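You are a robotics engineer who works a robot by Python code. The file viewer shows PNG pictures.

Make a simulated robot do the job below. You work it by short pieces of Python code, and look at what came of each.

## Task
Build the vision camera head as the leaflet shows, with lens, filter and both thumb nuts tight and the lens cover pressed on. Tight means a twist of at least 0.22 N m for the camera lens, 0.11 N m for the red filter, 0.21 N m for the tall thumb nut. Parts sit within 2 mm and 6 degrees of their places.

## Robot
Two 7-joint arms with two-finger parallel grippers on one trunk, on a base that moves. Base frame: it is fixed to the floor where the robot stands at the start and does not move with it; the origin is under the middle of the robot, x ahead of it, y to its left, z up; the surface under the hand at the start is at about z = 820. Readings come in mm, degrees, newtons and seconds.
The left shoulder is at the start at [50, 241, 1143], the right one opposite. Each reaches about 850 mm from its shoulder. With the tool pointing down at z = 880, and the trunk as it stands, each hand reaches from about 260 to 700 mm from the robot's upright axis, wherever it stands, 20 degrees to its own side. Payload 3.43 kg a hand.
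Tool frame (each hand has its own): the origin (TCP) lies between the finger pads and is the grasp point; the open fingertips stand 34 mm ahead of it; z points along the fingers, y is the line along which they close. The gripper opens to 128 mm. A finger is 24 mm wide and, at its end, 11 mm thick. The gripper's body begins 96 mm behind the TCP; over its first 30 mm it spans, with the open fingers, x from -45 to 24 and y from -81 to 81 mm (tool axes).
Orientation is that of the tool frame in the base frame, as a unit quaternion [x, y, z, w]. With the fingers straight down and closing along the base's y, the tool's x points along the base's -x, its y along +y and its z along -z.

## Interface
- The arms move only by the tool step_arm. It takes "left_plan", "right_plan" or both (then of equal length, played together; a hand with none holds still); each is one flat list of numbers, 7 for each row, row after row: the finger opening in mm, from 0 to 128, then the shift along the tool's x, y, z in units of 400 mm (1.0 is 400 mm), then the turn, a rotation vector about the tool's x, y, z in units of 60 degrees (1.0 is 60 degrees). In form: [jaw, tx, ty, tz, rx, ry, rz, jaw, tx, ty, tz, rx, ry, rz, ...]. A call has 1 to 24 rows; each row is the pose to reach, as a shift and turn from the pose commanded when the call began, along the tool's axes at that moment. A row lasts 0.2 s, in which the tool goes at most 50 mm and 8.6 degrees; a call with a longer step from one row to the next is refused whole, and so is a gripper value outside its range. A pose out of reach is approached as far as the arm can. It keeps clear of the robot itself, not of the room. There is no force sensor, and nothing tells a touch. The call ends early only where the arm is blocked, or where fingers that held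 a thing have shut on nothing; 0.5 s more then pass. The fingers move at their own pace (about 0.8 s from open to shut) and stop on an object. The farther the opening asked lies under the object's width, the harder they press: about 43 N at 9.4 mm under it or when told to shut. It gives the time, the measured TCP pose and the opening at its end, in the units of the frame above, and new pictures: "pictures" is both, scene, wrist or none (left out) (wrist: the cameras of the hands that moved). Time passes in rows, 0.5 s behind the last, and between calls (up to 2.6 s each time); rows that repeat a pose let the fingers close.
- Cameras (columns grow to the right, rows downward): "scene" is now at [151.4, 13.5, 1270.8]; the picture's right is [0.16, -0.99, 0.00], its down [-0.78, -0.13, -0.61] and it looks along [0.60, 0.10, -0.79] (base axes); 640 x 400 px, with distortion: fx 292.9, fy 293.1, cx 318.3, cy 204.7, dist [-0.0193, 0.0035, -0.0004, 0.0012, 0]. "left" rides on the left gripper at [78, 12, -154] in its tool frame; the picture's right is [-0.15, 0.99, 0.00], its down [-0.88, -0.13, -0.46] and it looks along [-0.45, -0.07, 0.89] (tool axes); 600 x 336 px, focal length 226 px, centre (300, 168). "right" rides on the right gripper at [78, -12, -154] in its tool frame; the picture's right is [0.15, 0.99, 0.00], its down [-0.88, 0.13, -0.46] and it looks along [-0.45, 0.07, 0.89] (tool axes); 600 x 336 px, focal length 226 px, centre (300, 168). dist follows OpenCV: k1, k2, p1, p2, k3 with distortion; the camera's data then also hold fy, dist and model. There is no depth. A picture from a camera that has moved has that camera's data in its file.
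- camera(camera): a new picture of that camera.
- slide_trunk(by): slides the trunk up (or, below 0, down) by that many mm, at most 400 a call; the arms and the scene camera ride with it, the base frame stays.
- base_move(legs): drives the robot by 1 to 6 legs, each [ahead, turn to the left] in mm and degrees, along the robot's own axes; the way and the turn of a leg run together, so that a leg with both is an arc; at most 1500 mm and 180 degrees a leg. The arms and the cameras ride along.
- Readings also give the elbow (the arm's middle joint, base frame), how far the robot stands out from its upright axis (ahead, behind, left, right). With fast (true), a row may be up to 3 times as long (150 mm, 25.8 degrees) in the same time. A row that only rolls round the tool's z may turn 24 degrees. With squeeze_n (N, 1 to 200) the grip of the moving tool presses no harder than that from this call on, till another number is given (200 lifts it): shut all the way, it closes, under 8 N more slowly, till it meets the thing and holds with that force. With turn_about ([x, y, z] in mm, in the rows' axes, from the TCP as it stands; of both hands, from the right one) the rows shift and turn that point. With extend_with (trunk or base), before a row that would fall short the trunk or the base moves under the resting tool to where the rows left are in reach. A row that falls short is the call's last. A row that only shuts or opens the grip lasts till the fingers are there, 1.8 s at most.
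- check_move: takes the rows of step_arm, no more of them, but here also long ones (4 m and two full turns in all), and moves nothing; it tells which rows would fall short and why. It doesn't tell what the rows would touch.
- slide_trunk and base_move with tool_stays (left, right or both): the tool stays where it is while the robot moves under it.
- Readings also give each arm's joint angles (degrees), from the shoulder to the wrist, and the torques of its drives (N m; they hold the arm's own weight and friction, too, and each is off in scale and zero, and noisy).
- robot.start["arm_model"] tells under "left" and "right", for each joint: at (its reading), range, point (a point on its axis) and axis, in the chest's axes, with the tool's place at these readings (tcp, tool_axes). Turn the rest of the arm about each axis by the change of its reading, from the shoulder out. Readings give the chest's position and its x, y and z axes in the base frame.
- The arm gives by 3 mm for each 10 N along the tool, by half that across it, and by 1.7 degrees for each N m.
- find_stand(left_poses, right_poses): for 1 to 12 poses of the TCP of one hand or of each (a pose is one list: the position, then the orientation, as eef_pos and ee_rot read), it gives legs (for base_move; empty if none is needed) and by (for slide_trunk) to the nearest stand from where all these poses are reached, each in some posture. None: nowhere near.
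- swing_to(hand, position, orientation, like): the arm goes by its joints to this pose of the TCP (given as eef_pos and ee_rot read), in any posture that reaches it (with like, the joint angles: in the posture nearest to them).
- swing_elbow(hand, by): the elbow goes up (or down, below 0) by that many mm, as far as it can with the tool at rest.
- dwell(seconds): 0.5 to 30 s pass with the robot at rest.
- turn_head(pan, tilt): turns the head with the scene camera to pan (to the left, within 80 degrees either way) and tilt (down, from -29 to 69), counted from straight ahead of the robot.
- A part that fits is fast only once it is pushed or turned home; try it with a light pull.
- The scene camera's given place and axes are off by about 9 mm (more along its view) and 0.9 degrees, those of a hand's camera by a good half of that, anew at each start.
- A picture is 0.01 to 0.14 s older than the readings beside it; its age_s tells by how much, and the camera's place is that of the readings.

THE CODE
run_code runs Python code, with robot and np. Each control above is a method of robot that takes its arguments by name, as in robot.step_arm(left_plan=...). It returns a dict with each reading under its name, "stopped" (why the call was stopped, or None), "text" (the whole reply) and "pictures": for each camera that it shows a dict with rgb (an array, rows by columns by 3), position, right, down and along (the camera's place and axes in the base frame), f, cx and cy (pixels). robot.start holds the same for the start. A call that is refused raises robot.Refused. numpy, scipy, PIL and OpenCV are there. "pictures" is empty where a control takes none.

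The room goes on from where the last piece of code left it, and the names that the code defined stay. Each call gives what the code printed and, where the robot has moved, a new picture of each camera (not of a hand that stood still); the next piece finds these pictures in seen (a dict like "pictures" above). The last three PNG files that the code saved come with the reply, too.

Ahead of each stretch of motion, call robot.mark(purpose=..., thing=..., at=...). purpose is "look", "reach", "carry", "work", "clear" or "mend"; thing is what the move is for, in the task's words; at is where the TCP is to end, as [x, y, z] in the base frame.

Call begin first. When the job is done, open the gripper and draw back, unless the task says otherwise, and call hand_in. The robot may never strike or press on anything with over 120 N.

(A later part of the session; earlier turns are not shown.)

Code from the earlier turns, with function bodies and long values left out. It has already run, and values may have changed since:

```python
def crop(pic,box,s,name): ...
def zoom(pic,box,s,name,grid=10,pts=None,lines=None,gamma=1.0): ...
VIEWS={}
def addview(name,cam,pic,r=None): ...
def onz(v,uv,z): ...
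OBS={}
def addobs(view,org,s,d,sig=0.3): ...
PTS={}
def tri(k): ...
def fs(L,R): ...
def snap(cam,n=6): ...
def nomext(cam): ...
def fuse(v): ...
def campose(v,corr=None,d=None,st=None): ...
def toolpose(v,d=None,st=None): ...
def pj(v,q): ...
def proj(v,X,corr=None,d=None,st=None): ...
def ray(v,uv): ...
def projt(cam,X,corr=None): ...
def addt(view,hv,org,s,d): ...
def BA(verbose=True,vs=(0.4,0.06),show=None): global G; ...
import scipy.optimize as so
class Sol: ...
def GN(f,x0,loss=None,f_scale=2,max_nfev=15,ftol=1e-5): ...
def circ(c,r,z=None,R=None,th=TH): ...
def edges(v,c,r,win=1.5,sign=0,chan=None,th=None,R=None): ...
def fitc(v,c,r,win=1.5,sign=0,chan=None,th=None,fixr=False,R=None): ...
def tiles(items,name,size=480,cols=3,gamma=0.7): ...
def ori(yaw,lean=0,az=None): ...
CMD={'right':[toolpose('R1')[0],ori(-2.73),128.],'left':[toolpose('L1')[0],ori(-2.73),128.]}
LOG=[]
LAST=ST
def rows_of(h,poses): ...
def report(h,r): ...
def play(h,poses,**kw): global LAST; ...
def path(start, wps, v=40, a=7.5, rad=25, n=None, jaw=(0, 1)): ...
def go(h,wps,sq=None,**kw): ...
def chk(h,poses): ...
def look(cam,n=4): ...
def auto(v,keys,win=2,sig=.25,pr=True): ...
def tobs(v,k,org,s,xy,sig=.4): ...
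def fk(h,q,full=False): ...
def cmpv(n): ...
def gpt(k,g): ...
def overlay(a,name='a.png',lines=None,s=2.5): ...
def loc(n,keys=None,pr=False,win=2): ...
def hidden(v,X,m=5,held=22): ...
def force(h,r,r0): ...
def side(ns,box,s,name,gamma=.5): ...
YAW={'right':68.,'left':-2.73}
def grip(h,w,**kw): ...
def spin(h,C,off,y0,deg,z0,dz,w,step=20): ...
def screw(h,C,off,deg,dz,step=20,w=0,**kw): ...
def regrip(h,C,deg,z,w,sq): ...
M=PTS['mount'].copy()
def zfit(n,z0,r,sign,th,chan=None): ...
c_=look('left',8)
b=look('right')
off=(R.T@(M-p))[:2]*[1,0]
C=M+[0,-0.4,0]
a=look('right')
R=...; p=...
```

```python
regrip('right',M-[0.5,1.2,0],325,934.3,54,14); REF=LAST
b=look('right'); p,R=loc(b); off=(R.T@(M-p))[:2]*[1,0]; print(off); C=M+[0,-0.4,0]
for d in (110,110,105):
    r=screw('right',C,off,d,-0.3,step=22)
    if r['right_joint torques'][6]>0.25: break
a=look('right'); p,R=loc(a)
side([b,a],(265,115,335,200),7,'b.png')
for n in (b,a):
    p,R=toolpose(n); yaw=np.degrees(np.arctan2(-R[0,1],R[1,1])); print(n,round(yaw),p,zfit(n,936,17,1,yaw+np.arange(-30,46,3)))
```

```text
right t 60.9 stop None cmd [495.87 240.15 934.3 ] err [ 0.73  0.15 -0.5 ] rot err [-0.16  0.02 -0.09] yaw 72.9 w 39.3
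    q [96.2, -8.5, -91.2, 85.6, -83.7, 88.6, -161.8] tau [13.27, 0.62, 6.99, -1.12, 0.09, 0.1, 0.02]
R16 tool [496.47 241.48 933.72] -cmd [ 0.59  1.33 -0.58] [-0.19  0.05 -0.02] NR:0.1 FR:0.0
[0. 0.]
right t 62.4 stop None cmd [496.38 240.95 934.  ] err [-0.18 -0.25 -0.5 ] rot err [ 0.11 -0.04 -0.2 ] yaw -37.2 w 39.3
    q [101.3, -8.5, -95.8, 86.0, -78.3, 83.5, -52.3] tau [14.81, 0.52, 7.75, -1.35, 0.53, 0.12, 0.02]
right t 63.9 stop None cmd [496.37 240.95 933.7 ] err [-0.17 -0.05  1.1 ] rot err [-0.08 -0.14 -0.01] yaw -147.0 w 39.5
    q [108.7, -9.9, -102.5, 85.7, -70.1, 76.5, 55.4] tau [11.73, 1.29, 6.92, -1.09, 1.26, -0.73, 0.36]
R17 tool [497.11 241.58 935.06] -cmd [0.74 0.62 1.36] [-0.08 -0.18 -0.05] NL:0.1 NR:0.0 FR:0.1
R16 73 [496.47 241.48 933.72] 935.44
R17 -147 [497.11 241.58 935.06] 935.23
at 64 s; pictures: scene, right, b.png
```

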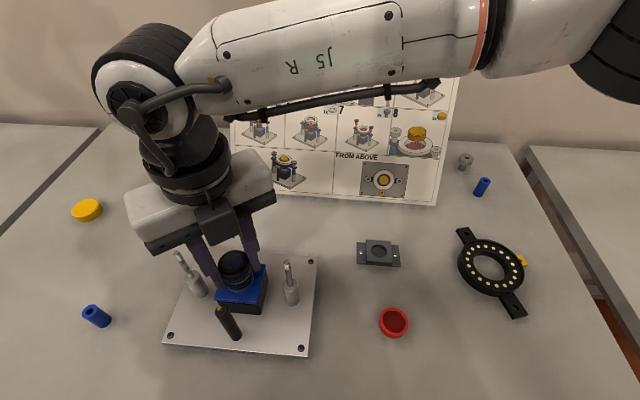

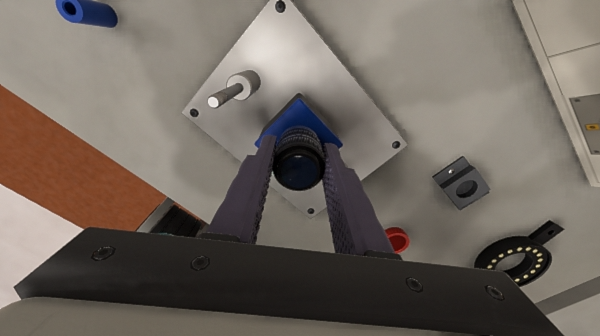

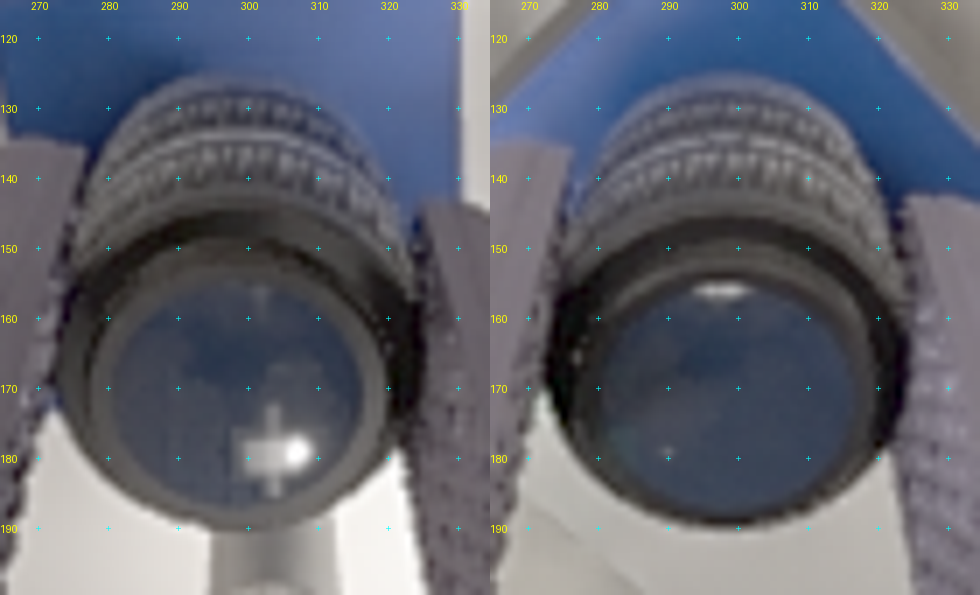

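```python
r=screw('right',C,(0,0),15,0.4,step=5,squeeze_n=20)
a=look('right'); p,R=loc(a)
print([l[2]['right_joint torques'][6] for l in LOG])
side(['R17',a],(265,115,335,200),7,'b.png')
```

```text
right t 64.9 stop None cmd [496.37 240.95 934.1 ] err [-0.27  0.05  1.8 ] rot err [-0.13  0.1   0.76] yaw -161.2 w 38.9
    q [109.8, -10.1, -103.6, 85.8, -68.6, 75.5, 69.1] tau [12.99, 1.31, 6.91, -2.68, 0.98, -0.48, 0.61]
R18 tool [496.47 241.23 935.47] -cmd [0.1  0.28 1.37] [-0.11  0.09  0.76] NL:0.1 FL:0.1 FR:0.1
[0.07, 0.07, 0.02, 0.11, 0.02, 0.12, 0.14, 0.09, 0.13, 0.12, 0.03, 0.09, 0.04, 0.13, 0.07, 0.08, 0.12, 0.07, 0.11, 0.12, 0.02, 0.02, 0.36, 0.61]
at 65 s; pictures: scene, right, b.png
```

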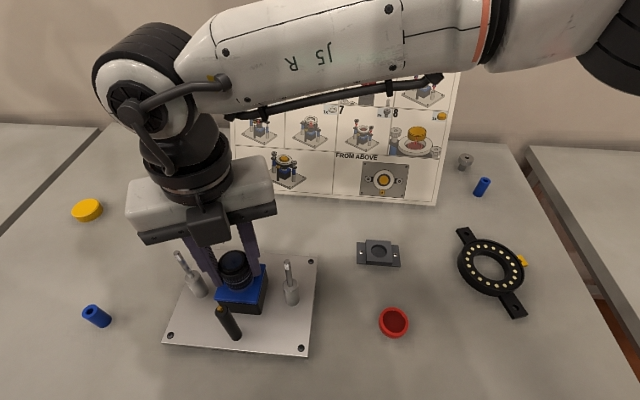

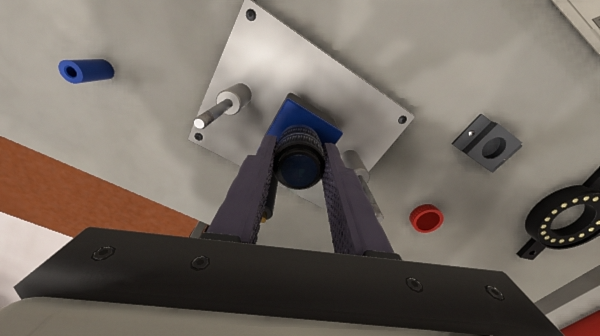

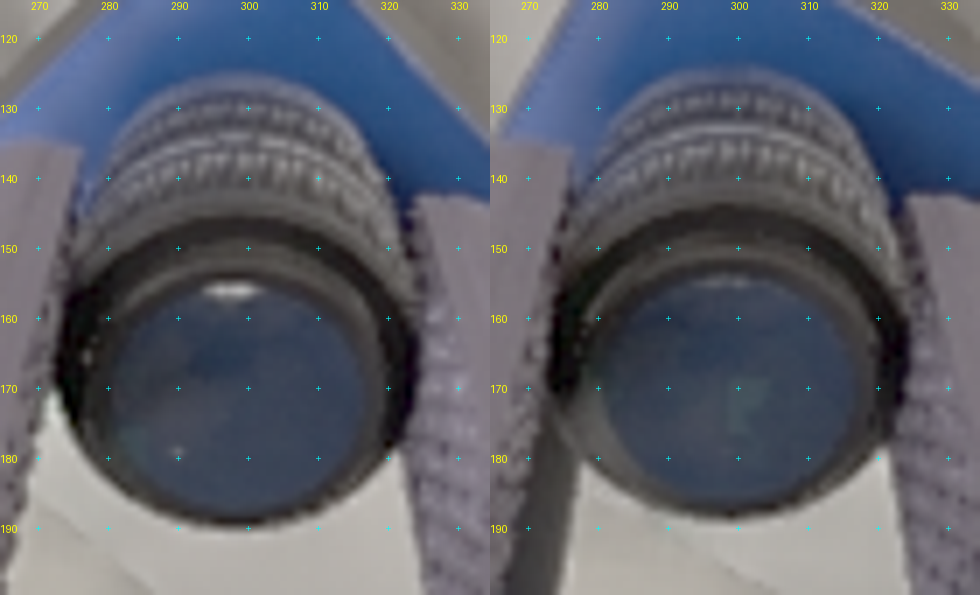

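```python
F=PTS['filt'].copy(); print(F)
robot.mark(purpose="clear", thing="camera lens", at=[496.4,241,1000])
p0=CMD['right'][0]; grip('right',62)
robot.mark(purpose="reach", thing="red filter", at=[F[0],F[1],856])
wps=[((p0[0],p0[1],1012),ori(-142),62),((F[0],F[1]+15,1000),ori(-72),62),((F[0],F[1],885),ori(-47),62)]
chk('right',wps)
go('right',wps,rad=30); YAW['right']=-47.
a=look('right'); p,R=loc(a); overlay(a)
cc=fitc(a,F,16.3,2,1,[1,0,0]); print(cc)
b=look('scene'); 
tiles([(a,F,35,[]),(a,F,35,[circ(F,16.3),circ(F,21),circ(F,21,819.5)]),(b,M+[0,0,25],50,[circ(M,17,935.2),circ(M,20,927)])],'b.png')
```

```text
[459.78  17.51 832.75]
right t 66.3 stop None cmd [496.37 240.95 934.1 ] err [-1.87  0.45  1.  ] rot err [-0.13  0.1  -0.28] yaw -162.3 w 61.9
    q [109.9, -10.3, -103.6, 85.7, -68.4, 75.4, 70.2] tau [11.95, 2.31, 5.55, -2.38, -0.04, -0.05, 0.02]
every row is in reach
right t 70.1 stop None cmd [459.78  17.51 885.  ] err [-3.08  0.99  0.8 ] rot err [-0.06  0.15 -0.13] yaw -47.1 w 61.9
    q [95.3, 34.0, -99.9, 127.0, -90.5, 81.9, -43.1] tau [11.63, 0.27, 5.46, -0.08, 0.08, 0.03, 0.07]
R19 tool [456.92  18.46 885.75] -cmd [-2.86  0.95  0.75] [-0.03  0.1  -0.14] FR:0.0
(array([460.33,  16.24, 832.75]), np.float64(16.22), 0.2, 15)
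at 70 s; pictures: scene, right, a.png, b.png
```

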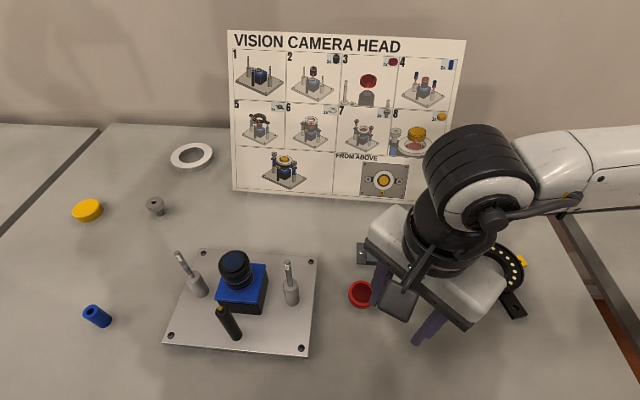

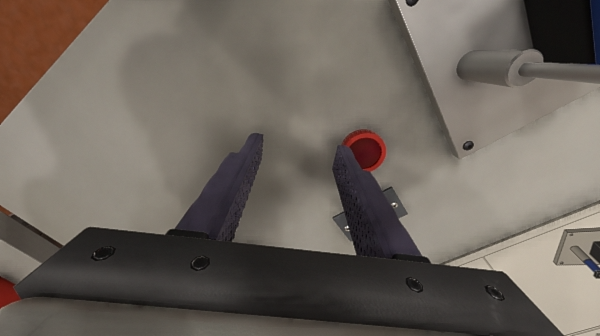

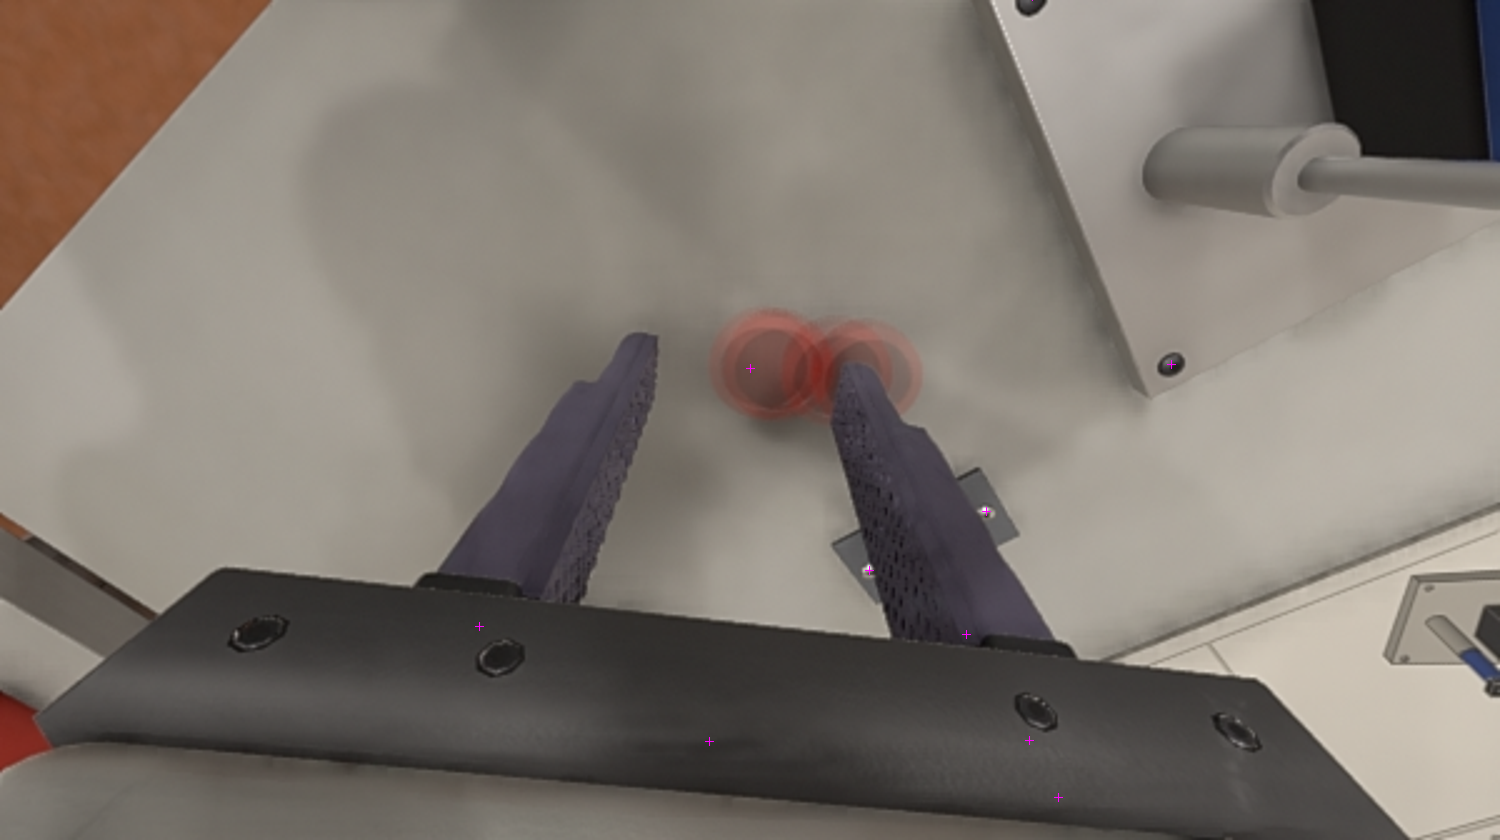

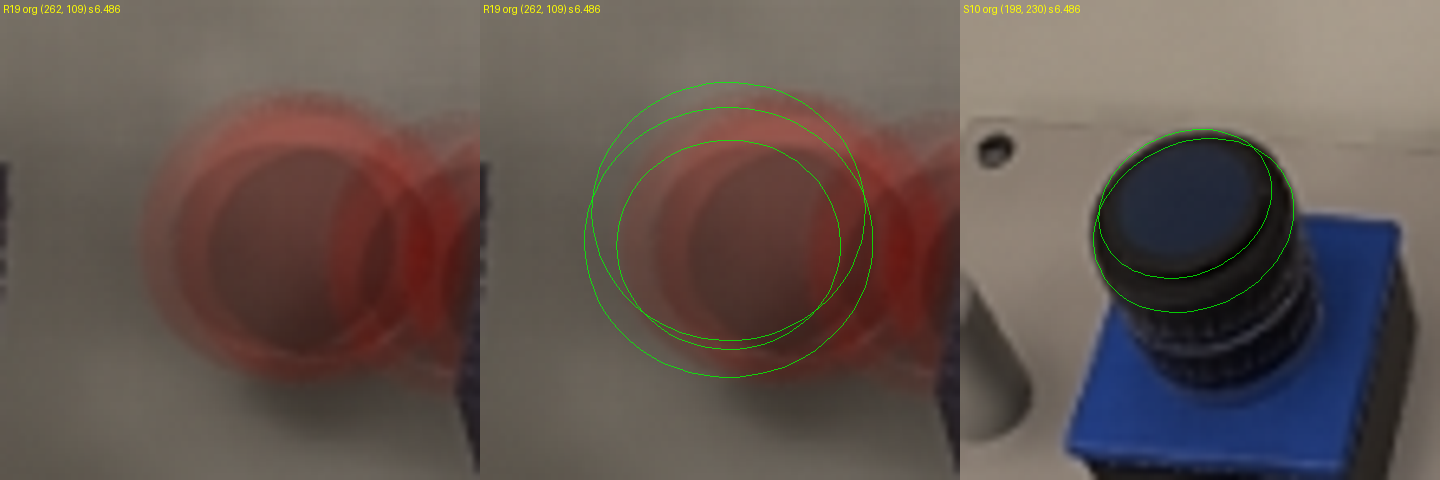

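```python
for k in [k for k in OBS if k[1]=='filt']: OBS[k[0],'filt0']=OBS.pop(k)
PTS['filt0']=PTS.pop('filt')
a=look('right'); p,R=loc(a); b=look('scene'); loc(b); c_=look('left'); loc(c_)
F=onz(a,(366.5,152),832.8); print(F)
for v in (a,b,c_): print(v,fitc(v,F,16.3,2.5,1,[1,0,0]))
a=look('right'); loc(a); cc=fitc(a,F,16.3,2.5,1,[1,0,0]); print(cc); F=cc[0]
tiles([(v,F,45,[circ(F,16.3),circ(F,21),circ(F,21,819.5)]) for v in (a,b,c_)],'b.png')
overlay(b,s=2)
```

```text
R20 tool [457.09  18.44 885.92] -cmd [-2.69  0.93  0.92] [-0.03  0.08 -0.15] FR:0.0
S11 [ 0.02 -0.14  0.01  0.01  0.01  0.02] NL:0.0 NR:0.0 FL:0.1 FR:0.1
L6 tool [ 526.81  508.74 1167.61] -cmd [ 0.25 -0.49 -0.57] [ 0.03  0.05 -0.03] NL:0.2 NR:0.1 FR:0.2
[503.95  64.01 832.8 ]
R20 (array([503.64,  61.15, 832.8 ]), np.float64(16.43), 0.11, 41)
S11 (array([503.64,  61.29, 832.8 ]), np.float64(16.23), 0.19, 54)
L6 (array([504.57,  61.14, 832.8 ]), np.float64(16.23), 0.26, 56)
R21 tool [457.09  18.44 885.92] -cmd [-2.69  0.94  0.92] [-0.03  0.08 -0.15] FR:0.0
(array([503.64,  61.16, 832.8 ]), np.float64(16.42), 0.11, 41)
at 70 s; pictures: b.png, a.png
```

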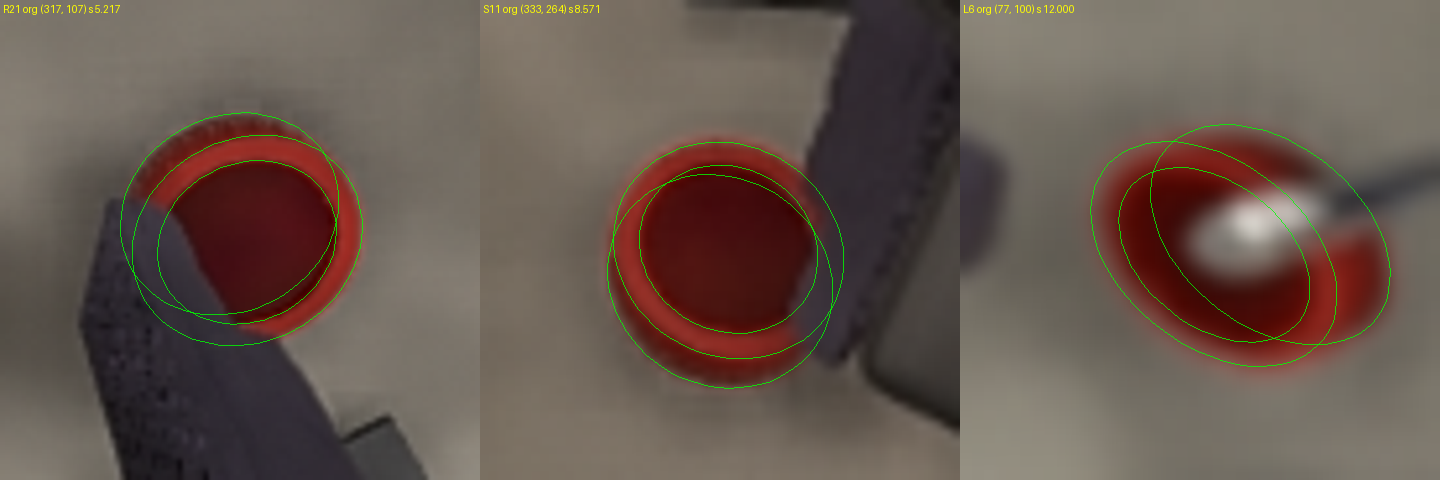

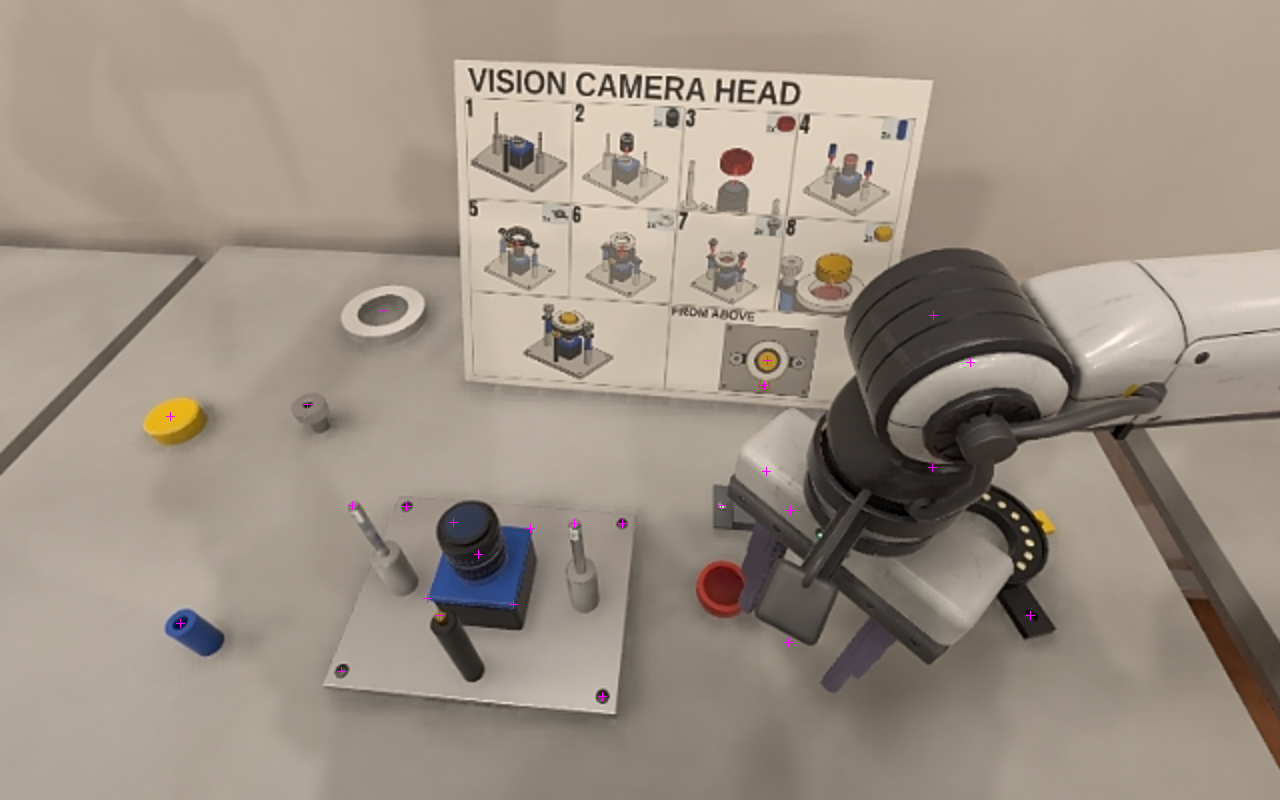

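```python
robot.mark(purpose="reach", thing="red filter", at=[F[0],F[1],856])
tp=np.array([F[0]+1.5,F[1]+0.3,866])
go('right',[(tp+[0,0,22],ori(-25),62),(tp,ori(-20),62)],v=22,rad=12); YAW['right']=-20.
a=look('right'); p,R=loc(a)
cc=fitc(a,F,16.3,2.5,1,[1,0,0]); print(cc,cc[0]-p)
cc2=fitc(a,F,21,2,-1,[1,-.5,-.5],th=np.arange(-20-60,-20+60,3),fixr=True); print(cc2,cc2[0]-p)
tiles([(a,F,45,[]),(a,F,45,[circ(F,16.3),circ(F,21),circ(F,21,819.5)])],'b.png',size=600)
```

```text
right t 71.9 stop None cmd [505.14  61.46 866.  ] err [-0.14  1.94  1.2 ] rot err [-0.07  0.25 -0.15] yaw -20.1 w 61.9
    q [92.2, 23.8, -99.9, 112.2, -91.4, 81.0, -74.4] tau [12.62, 0.59, 5.51, -0.24, -0.08, -0.04, 0.13]
R22 tool [505.42  63.7  866.95] -cmd [0.29 2.24 0.95] [-0.04  0.18 -0.1 ] NR:0.0
(array([501.43,  62.43, 832.8 ]), np.float64(15.33), 0.26, 24) [ -4.    -1.27 -34.15]
(array([503.32,  61.72, 832.8 ]), 21, 0.15, 15) [ -2.11  -1.98 -34.15]
at 72 s; pictures: scene, right, b.png
```

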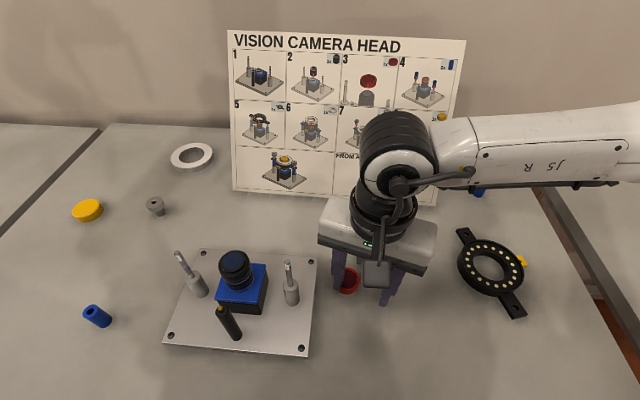

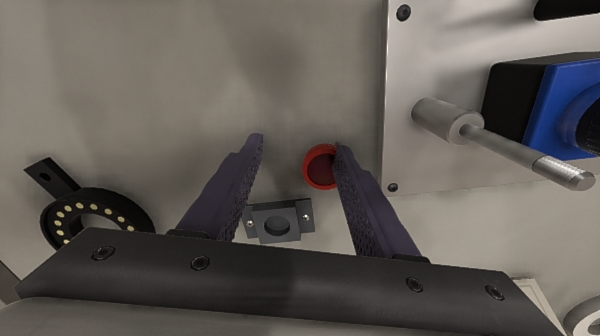

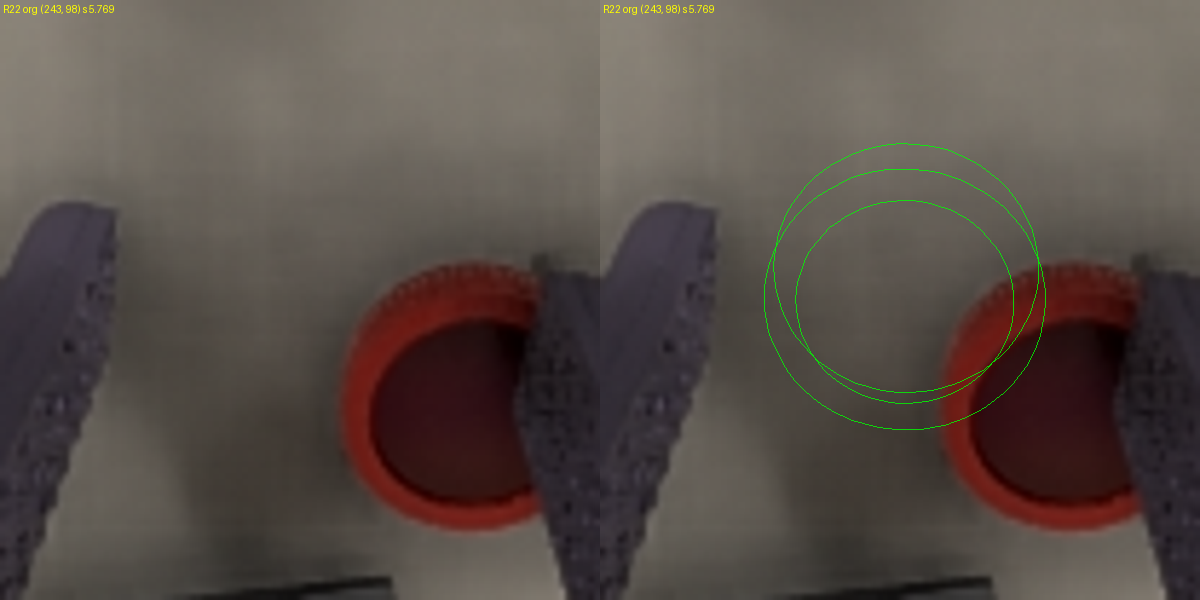

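```python
F=onz(a,(324.5,169),832.8); print(F, np.round(F-PTS['filt0']))
a2=look('right'); loc(a2); b=look('scene'); loc(b,['NL','NR','FL','FR']); c_=look('left'); loc(c_)
auto(a2,['FR']); loc(a2,['NR'])
for v in (a,a2,b,c_): print(v,fitc(v,F,16.3,2.5,1,[1,0,0]))
F=fitc(a2,F,16.3,2.5,1,[1,0,0])[0]
p,R=toolpose(a2)
def fingers(p,R,w):
    return [np.array([p+R@np.array([x,s*(w/2+y),34]) for x,y in ((12,0),(-12,0),(-12,11),(12,11),(12,0))]) for s in (1,-1)]
tiles([(v,F,45,[circ(F,16.3),circ(F,21),circ(F,21,819.5)]+fingers(p,R,62)) for v in (a2,b,c_)],'b.png')
```

```text
[526.4   83.09 832.8 ] [67. 66.  0.]
R23 tool [505.43  63.7  866.95] -cmd [0.29 2.24 0.95] [-0.04  0.18 -0.1 ] NR:0.0
S12 [ 0.02 -0.13  0.02  0.01  0.01  0.02] NL:0.0 NR:0.0 FL:0.1 FR:0.1
L7 tool [ 526.64  509.08 1167.52] -cmd [ 0.07 -0.15 -0.66] [ 0.01  0.03 -0.02] NL:0.2 NR:0.0 FR:0.2
R23 FR [0.25 0.17 0.  ] 4.93 0.11 60 
R23 tool [505.38  63.7  866.77] -cmd [0.24 2.24 0.77] [-0.04  0.19 -0.11] NR:0.1 FR:0.1
R22 (array([527.3 ,  83.21, 832.8 ]), np.float64(16.46), 0.09, 42)
R23 (array([527.17,  83.2 , 832.8 ]), np.float64(16.45), 0.1, 42)
S12 (array([527.23,  83.74, 832.8 ]), np.float64(16.6), 0.18, 41)
L7 (array([525.94,  82.24, 832.8 ]), np.float64(18.17), 0.48, 33)
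at 72 s; pictures: b.png
```

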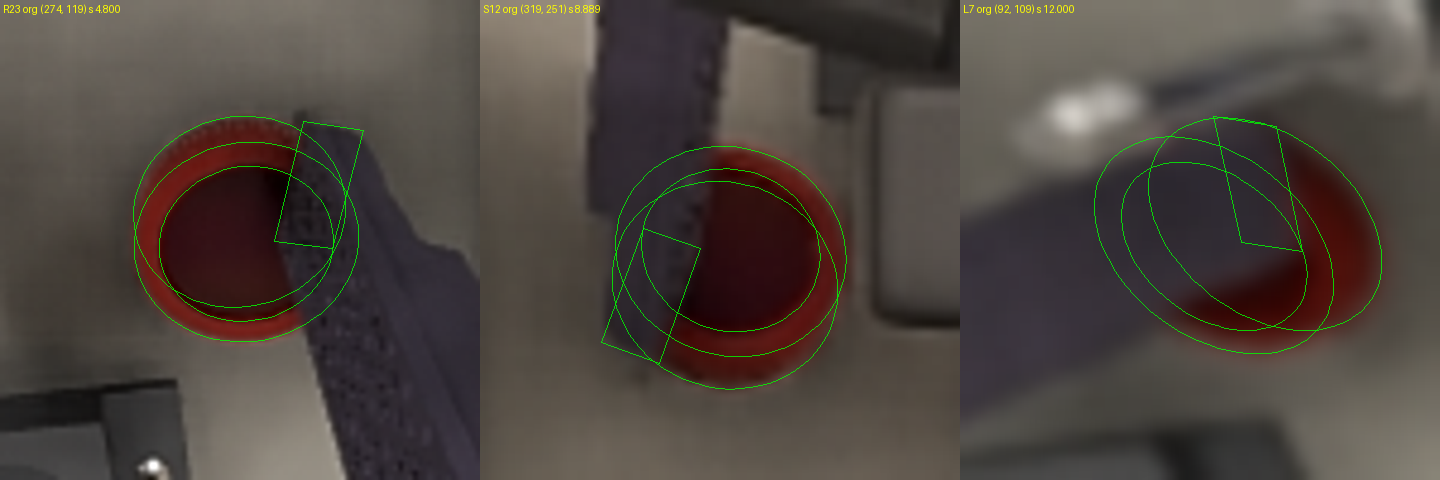

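```python
robot.mark(purpose="mend", thing="red filter (it slid away)", at=[F[0],F[1],856])
tp=np.array([F[0]-0.2,F[1]-2.0,866.5]); p0=CMD['right'][0]
go('right',[(p0+[0,0,12],ori(-20),58),(tp+[0,0,12],ori(-10),58),(tp,ori(-10),58)],v=14,rad=7); YAW['right']=-10.
a=look('right'); p,R=loc(a,['NR','FR'])
cc=fitc(a,F,16.3,2.5,1,[1,0,0]); print(cc,cc[0]-p)
tiles([(a,F,45,[]),(a,F,45,[circ(F,16.3),circ(F,21),circ(F,21,819.5)])],'b.png',size=600)
```

```text
right t 73.3 stop None cmd [526.97  81.2  866.5 ] err [-0.97  0.7  -0.1 ] rot err [-0.22  0.13  0.02] yaw -10.0 w 57.6
    q [91.6, 19.5, -99.3, 105.6, -90.8, 81.4, -86.9] tau [13.32, -0.15, 5.94, 0.12, -0.04, -0.05, 0.13]
R24 tool [526.67  81.64 866.87] -cmd [-0.3   0.44  0.37] [-0.23  0.1  -0.03] FR:0.1
(array([527.2 ,  82.25, 832.8 ]), np.float64(16.5), 0.09, 58) [  0.52   0.61 -34.07]
at 73 s; pictures: scene, right, b.png
```

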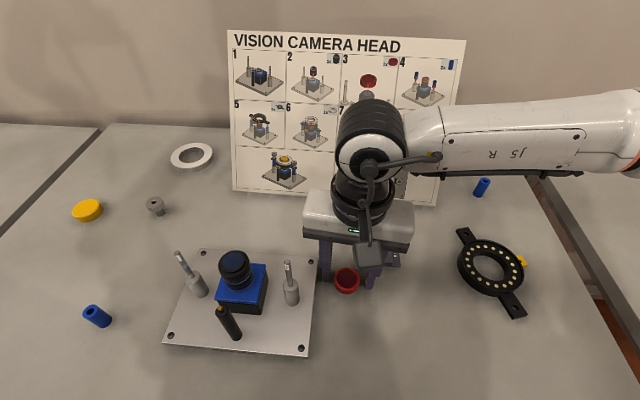

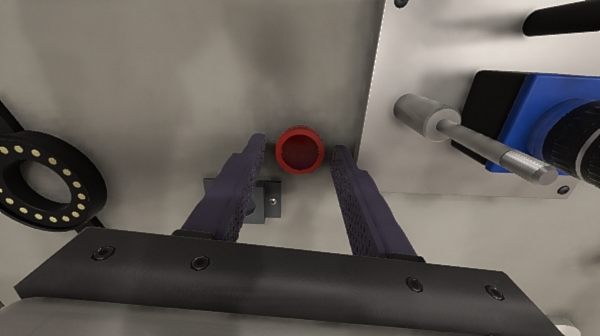

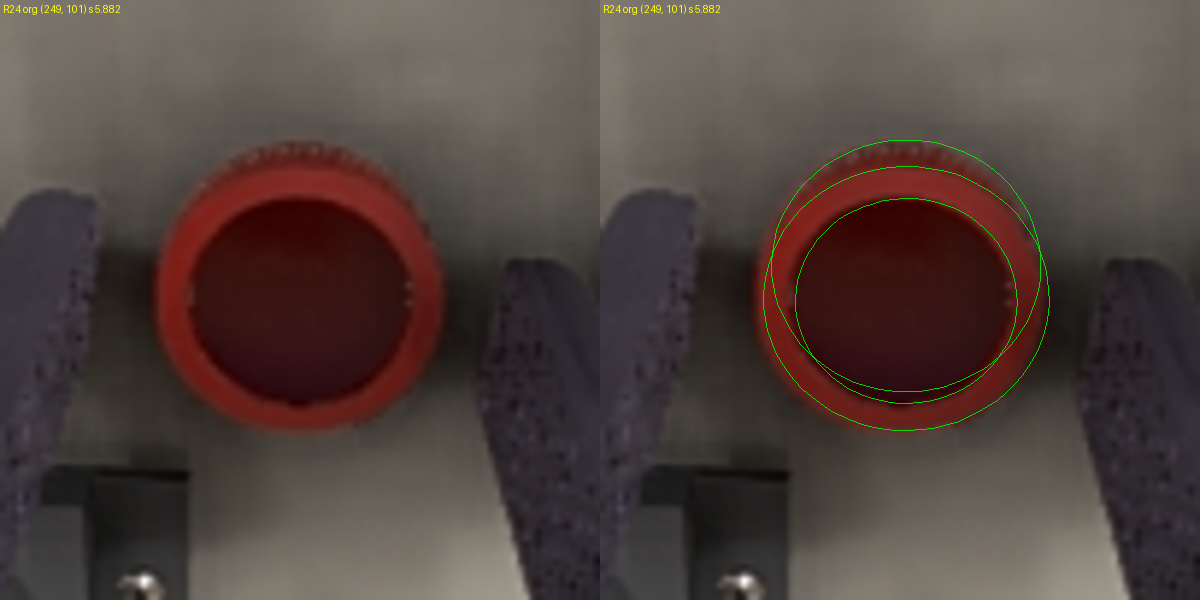

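```python
F=cc[0]
robot.mark(purpose="reach", thing="red filter", at=[F[0],F[1],856])
tp=CMD['right'][0]+[0.6,0.5,-11]
play('right',path(CMD['right'],[(tp,ori(-10),58)],v=8)+[(tp,ori(-10),0)],squeeze_n=12)
a=look('right'); p,R=loc(a,['FR']); cc=fitc(a,F,16.3,2.5,1,[1,0,0]); FT=R.T@(cc[0]-p); print(cc,FT)
assert 38<LAST['right_width']<44 and np.abs(FT[:2]).max()<2.5
robot.mark(purpose="carry", thing="red filter", at=[M[0],M[1],967])
t2=np.array([M[0]-0.3,M[1]-0.2,979])-ori(72)@(FT*[1,1,0])
go('right',[((tp[0],tp[1],875),ori(-10),0),((tp[0],tp[1]+3,1008),ori(20),0),((t2[0],t2[1],1008),ori(70),0),(t2,ori(72),0)],rad=28); YAW['right']=72.
a=look('right'); p,R=loc(a,['NR','FR','pin','postL']); cc=fitc(a,p+R@FT,16.3,2.5,1,[1,0,0]); print(cc,R.T@(cc[0]-p),cc[0]-M); c=cc[0]
b=look('scene'); loc(b); c_=look('left'); loc(c_)
L=[circ(c,16.4),circ(c,21),circ(c-[0,0,13],21),circ(M,17,935.2)]
tiles([(v,c-[0,0,15],45,l) for l in ([],L) for v in (a,b,c_)],'b.png')
```

```text
right t 76.1 stop None cmd [527.57  81.7  855.5 ] err [-0.87  1.4   0.4 ] rot err [-0.23  0.02 -0.1 ] yaw -10.1 w 41.0
    q [91.6, 19.3, -100.9, 105.5, -91.3, 79.8, -86.6] tau [13.54, -0.13, 5.94, 0.19, 0.02, 0.05, 0.05]
R25 tool [526.66  83.22 855.52] -cmd [-0.91  1.52  0.02] [-0.22  0.03 -0.07] FR:0.1
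(array([527.2 ,  82.86, 832.8 ]), np.float64(16.39), 0.15, 56) [-0.59 -0.17 22.72]
right t 79.1 stop None cmd [495.73 240.64 979.  ] err [-1.03  1.46  0.1 ] rot err [ 0.13 -0.19 -0.14] yaw 71.9 w 41.0
    q [100.0, -8.5, -86.5, 84.7, -80.5, 92.9, -160.9] tau [12.88, 1.46, 6.31, -1.17, 0.0, -0.01, 0.1]
R26 tool [495.02 242.13 979.37] -cmd [-0.71  1.48  0.37] [ 0.03 -0.17 -0.14] NR:0.0 FR:0.1 pin:0.0 postL:0.1
(array([495.3 , 242.9 , 956.66]), np.float64(16.32), 0.1, 60) [-0.79  0.03 22.72] [-1.07  1.54 65.24]
S13 [-0.01 -0.04  0.18 -0.   -0.01 -0.03] NL:0.4 NR:0.1 FL:1.7 FR:0.2
L8 tool [ 526.74  508.93 1167.54] -cmd [ 0.18 -0.3  -0.63] [ 0.01  0.04 -0.02] NL:0.2 NR:0.1 FR:0.2
at 79 s; pictures: scene, right, b.png
```

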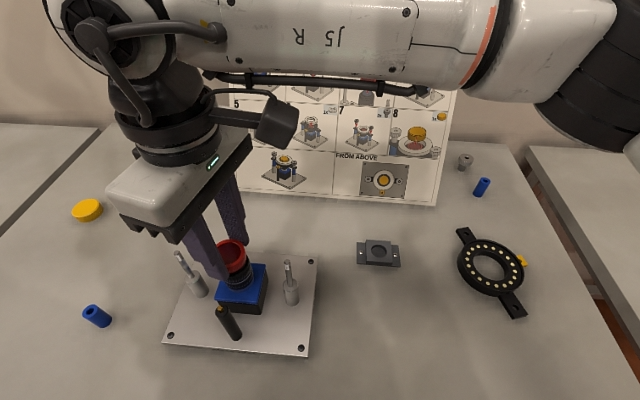

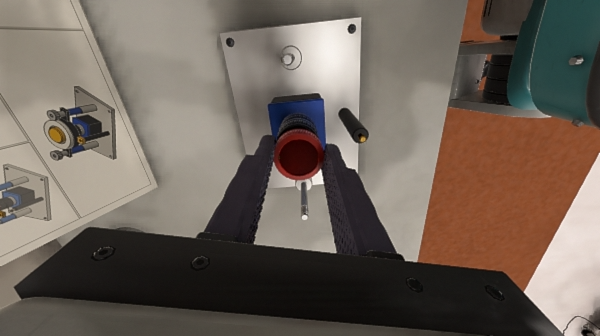

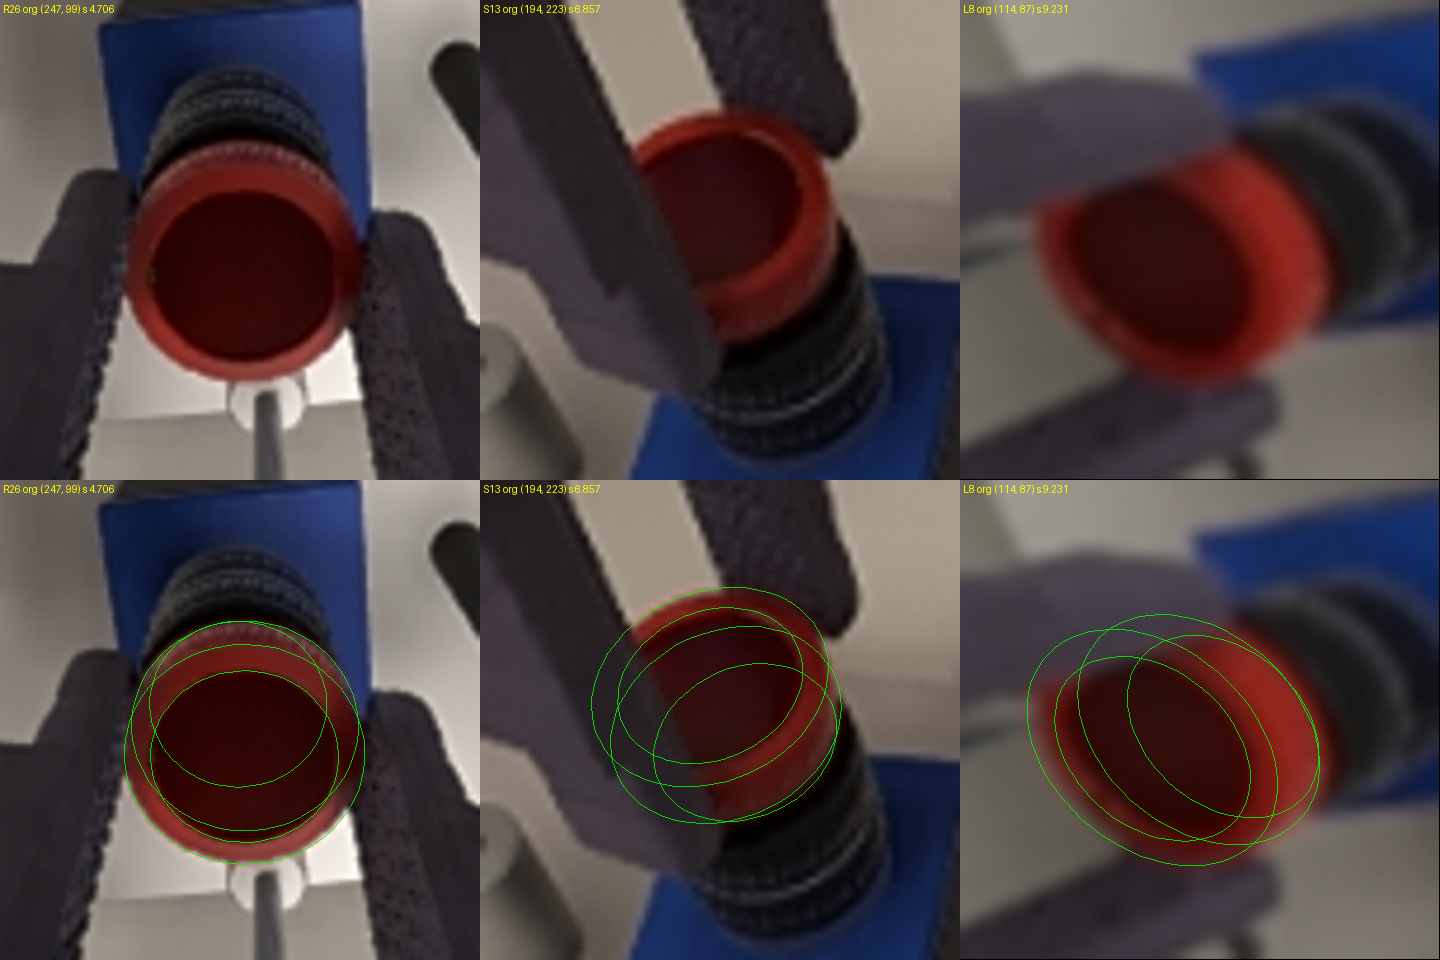

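```python
OBS.pop((b,'FL'),None); loc(b,['NR','FR'])
LUM=[.3,.59,.11]
def trirays(items):
    A=np.zeros((3,3)); bb=np.zeros(3)
    for v,X,w in items:
        p,_=campose(VIEWS[v]); d=(X-p)/np.linalg.norm(X-p); Mx=(np.eye(3)-np.outer(d,d))*w; A+=Mx; bb+=Mx@p
    return np.linalg.solve(A,bb)
for ch in ([1,0,0],LUM):
    f1=fitc(a,c,16.4,2,1,ch,fixr=True); f2=fitc(b,c,16.4,2,1,ch,th=np.arange(-170,60,4),fixr=True); f3=fitc(c_,c,16.4,2,1,ch,th=np.arange(-100,130,4),fixr=True)
    print(f1,f2,f3,trirays([(a,f1[0],5),(b,f2[0],1),(c_,f3[0],.6)])-M)
```

```text
S13 [ 0.06 -0.11  0.1   0.01  0.01  0.02] NL:0.1 NR:0.0 FR:0.1
(array([495.28, 242.91, 956.66]), 16.4, 0.09, 57) (array([494.41, 243.09, 956.66]), 16.4, 0.27, 58) (array([494.27, 245.69, 956.66]), 16.4, 0.37, 46) [-0.99  2.47 63.2 ]
(array([495.3 , 242.9 , 956.66]), 16.4, 0.09, 56) (array([494.44, 243.11, 956.66]), 16.4, 0.33, 58) (array([495.37, 243.82, 956.66]), 16.4, 0.15, 45) [-1.03  2.   64.24]
at 79 s; pictures: none, as the robot has not moved
```

```python
FT=np.array([-0.95,0,23.2])
go('right',[(CMD['right'][0]+[1.0,-1.7,-6.3],ori(72),0)],v=5)
a=look('right'); p,R=loc(a,['NR','FR','pin','postL']); cc=fitc(a,p+R@FT,16.3,2.5,1,LUM); e=cc[0]-M; print(cc,R.T@(cc[0]-p),e); REF=LAST
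assert np.hypot(*e[:2])<1.5
go('right',[(CMD['right'][0]+[-e[0]*.8,-e[1]*.8,-7.5],ori(72),0)],v=3); force('right',LAST,REF)
a=look('right'); p,R=loc(a,['NR','FR','pin','postL']); cc=fitc(a,p+R@FT,16.3,2.5,1,LUM); e=cc[0]-M; print(cc,R.T@(cc[0]-p),e); c=cc[0]
b=look('scene'); loc(b,['NR','FR']); c_=look('left'); loc(c_)
tiles([(v,c-[0,0,15],45,[]) for v in (a,b,c_)],'b.png')
```

```text
right t 80.0 stop None cmd [496.73 238.94 972.7 ] err [-2.23  2.36  1.1 ] rot err [ 0.07 -0.09 -0.23] yaw 71.8 w 41.0
    q [99.4, -8.3, -87.1, 85.3, -81.1, 92.3, -160.6] tau [12.12, 1.73, 5.82, -1.08, -0.03, 0.01, 0.08]
R27 tool [495.14 241.18 972.81] -cmd [-1.59  2.24  0.11] [ 0.06 -0.23 -0.22] NR:0.1 FR:0.0 pin:0.2 postL:0.2
(array([495.53, 242.18, 949.61]), np.float64(16.43), 0.1, 59) [-1.02  0.02 23.2 ] [-0.84  0.82 58.19]
right t 81.0 stop None cmd [497.41 238.28 965.2 ] err [-0.41  1.02  4.9 ] rot err [ 0.45 -0.24 -0.14] yaw 71.9 w 41.3
    q [99.0, -7.9, -87.3, 85.5, -81.4, 91.8, -160.9] tau [9.8, 1.74, 2.83, -0.84, -0.43, 0.2, 0.06]
    F on tool (chest axes) [-1.56  0.6   8.79] dtau [-2.32  0.01 -2.99  0.24 -0.4   0.19 -0.02]
R28 tool [495.91 240.08 970.4 ] -cmd [-1.5   1.79  5.2 ] [ 0.42 -0.19 -0.19] NR:0.1 FR:0.1 pin:0.2 postL:0.1
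(array([496.15, 241.15, 947.21]), np.float64(16.5), 0.09, 56) [-0.91  0.13 23.2 ] [-0.23 -0.2  55.79]
S14 [ 0.01 -0.11  0.04  0.01  0.    0.  ] NR:0.1 FR:0.1
L9 tool [ 526.12  508.91 1167.68] -cmd [-0.45 -0.32 -0.5 ] [0.01 0.03 0.02] NL:0.2 NR:0.2 FR:0.0
at 81 s; pictures: scene, right, b.png
```

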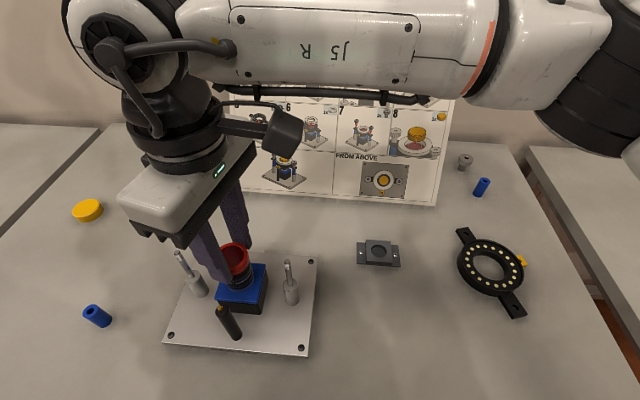

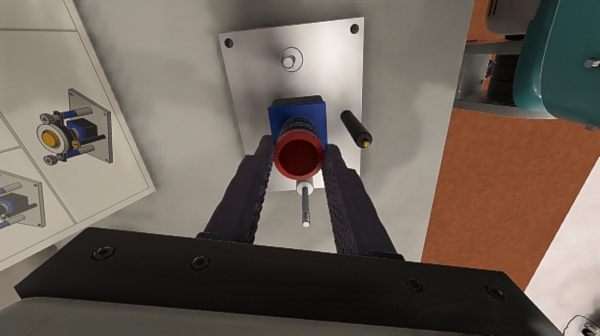

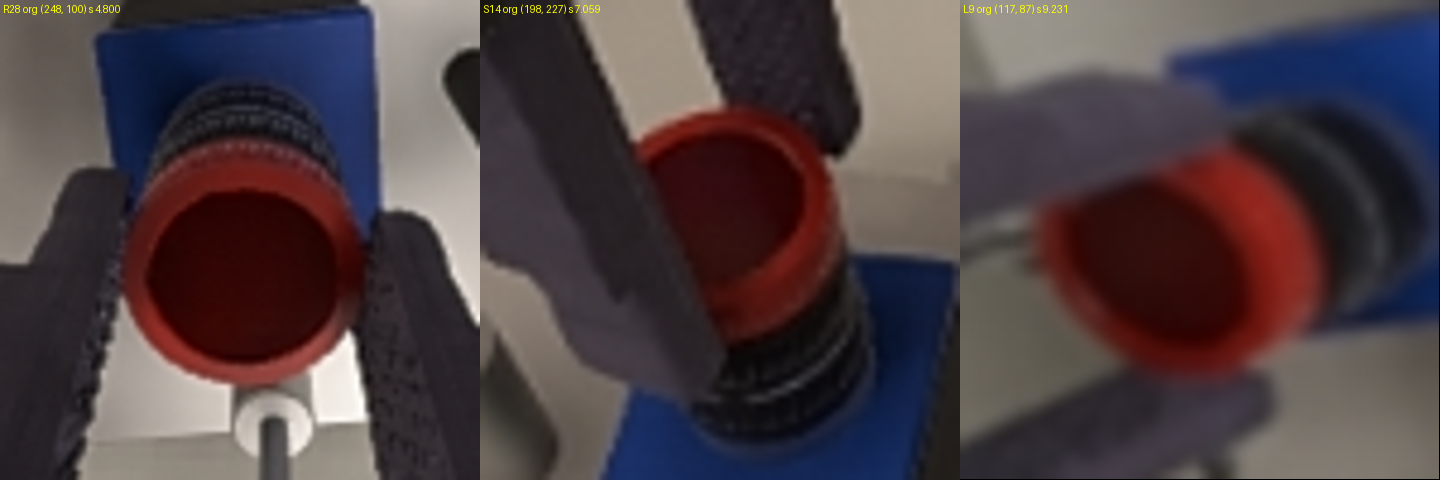

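```python
robot.mark(purpose="work", thing="red filter", at=[M[0],M[1],967])
C=M+[0.2,-0.7,0]; off=(-0.9,0)
play('right',[(CMD['right'][0]+[-0.4,0.6,1.6],ori(66),0),(CMD['right'][0]+[-0.8,1.2,3.2],ori(58),0)]+spin('right',C,off,58,96,968.4,-0.2,0,20)); YAW['right']=-38.
force('right',LAST,REF)
def fcheck():
    a=look('right'); v=VIEWS[a]; auto(a,[k for k in ('pin',) if not hidden(v,PTS[k],5)],pr=False); p,R=loc(a); cc=fitc(a,p+R@FT,16.3,2.5,1,LUM); print('   filter',cc[1:],R.T@(cc[0]-p),cc[0]-M,'z by axis',zfit(a,cc[0][2],16.4,1,np.arange(0,360,5),LUM)); return a
b0=a; a=fcheck()
side([b0,a],(265,115,335,190),7,'b.png')
```

```text
right t 82.9 stop None cmd [495.87 241.21 968.2 ] err [-0.77  0.59  2.9 ] rot err [ 0.    0.   -0.54] yaw -38.5 w 41.2
    q [105.1, -8.5, -93.1, 84.7, -74.6, 86.2, -51.8] tau [11.48, 0.43, 5.05, -1.95, 0.07, -0.69, 0.08]
    F on tool (chest axes) [-0.1  -2.93  3.59] dtau [-0.64 -1.3  -0.77 -0.87  0.1  -0.7   0.  ]
R29 tool [495.7  242.03 970.18] -cmd [-0.17  0.82  1.98] [ 0.04 -0.01 -0.62] pin:0.1 NL:0.1 NR:0.0 FL:0.0
   filter (np.float64(16.34), 0.1, 60) [-0.6   0.18 23.2 ] [-0.08  0.45 55.56] z by axis 946.12
at 83 s; pictures: scene, right, b.png
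```

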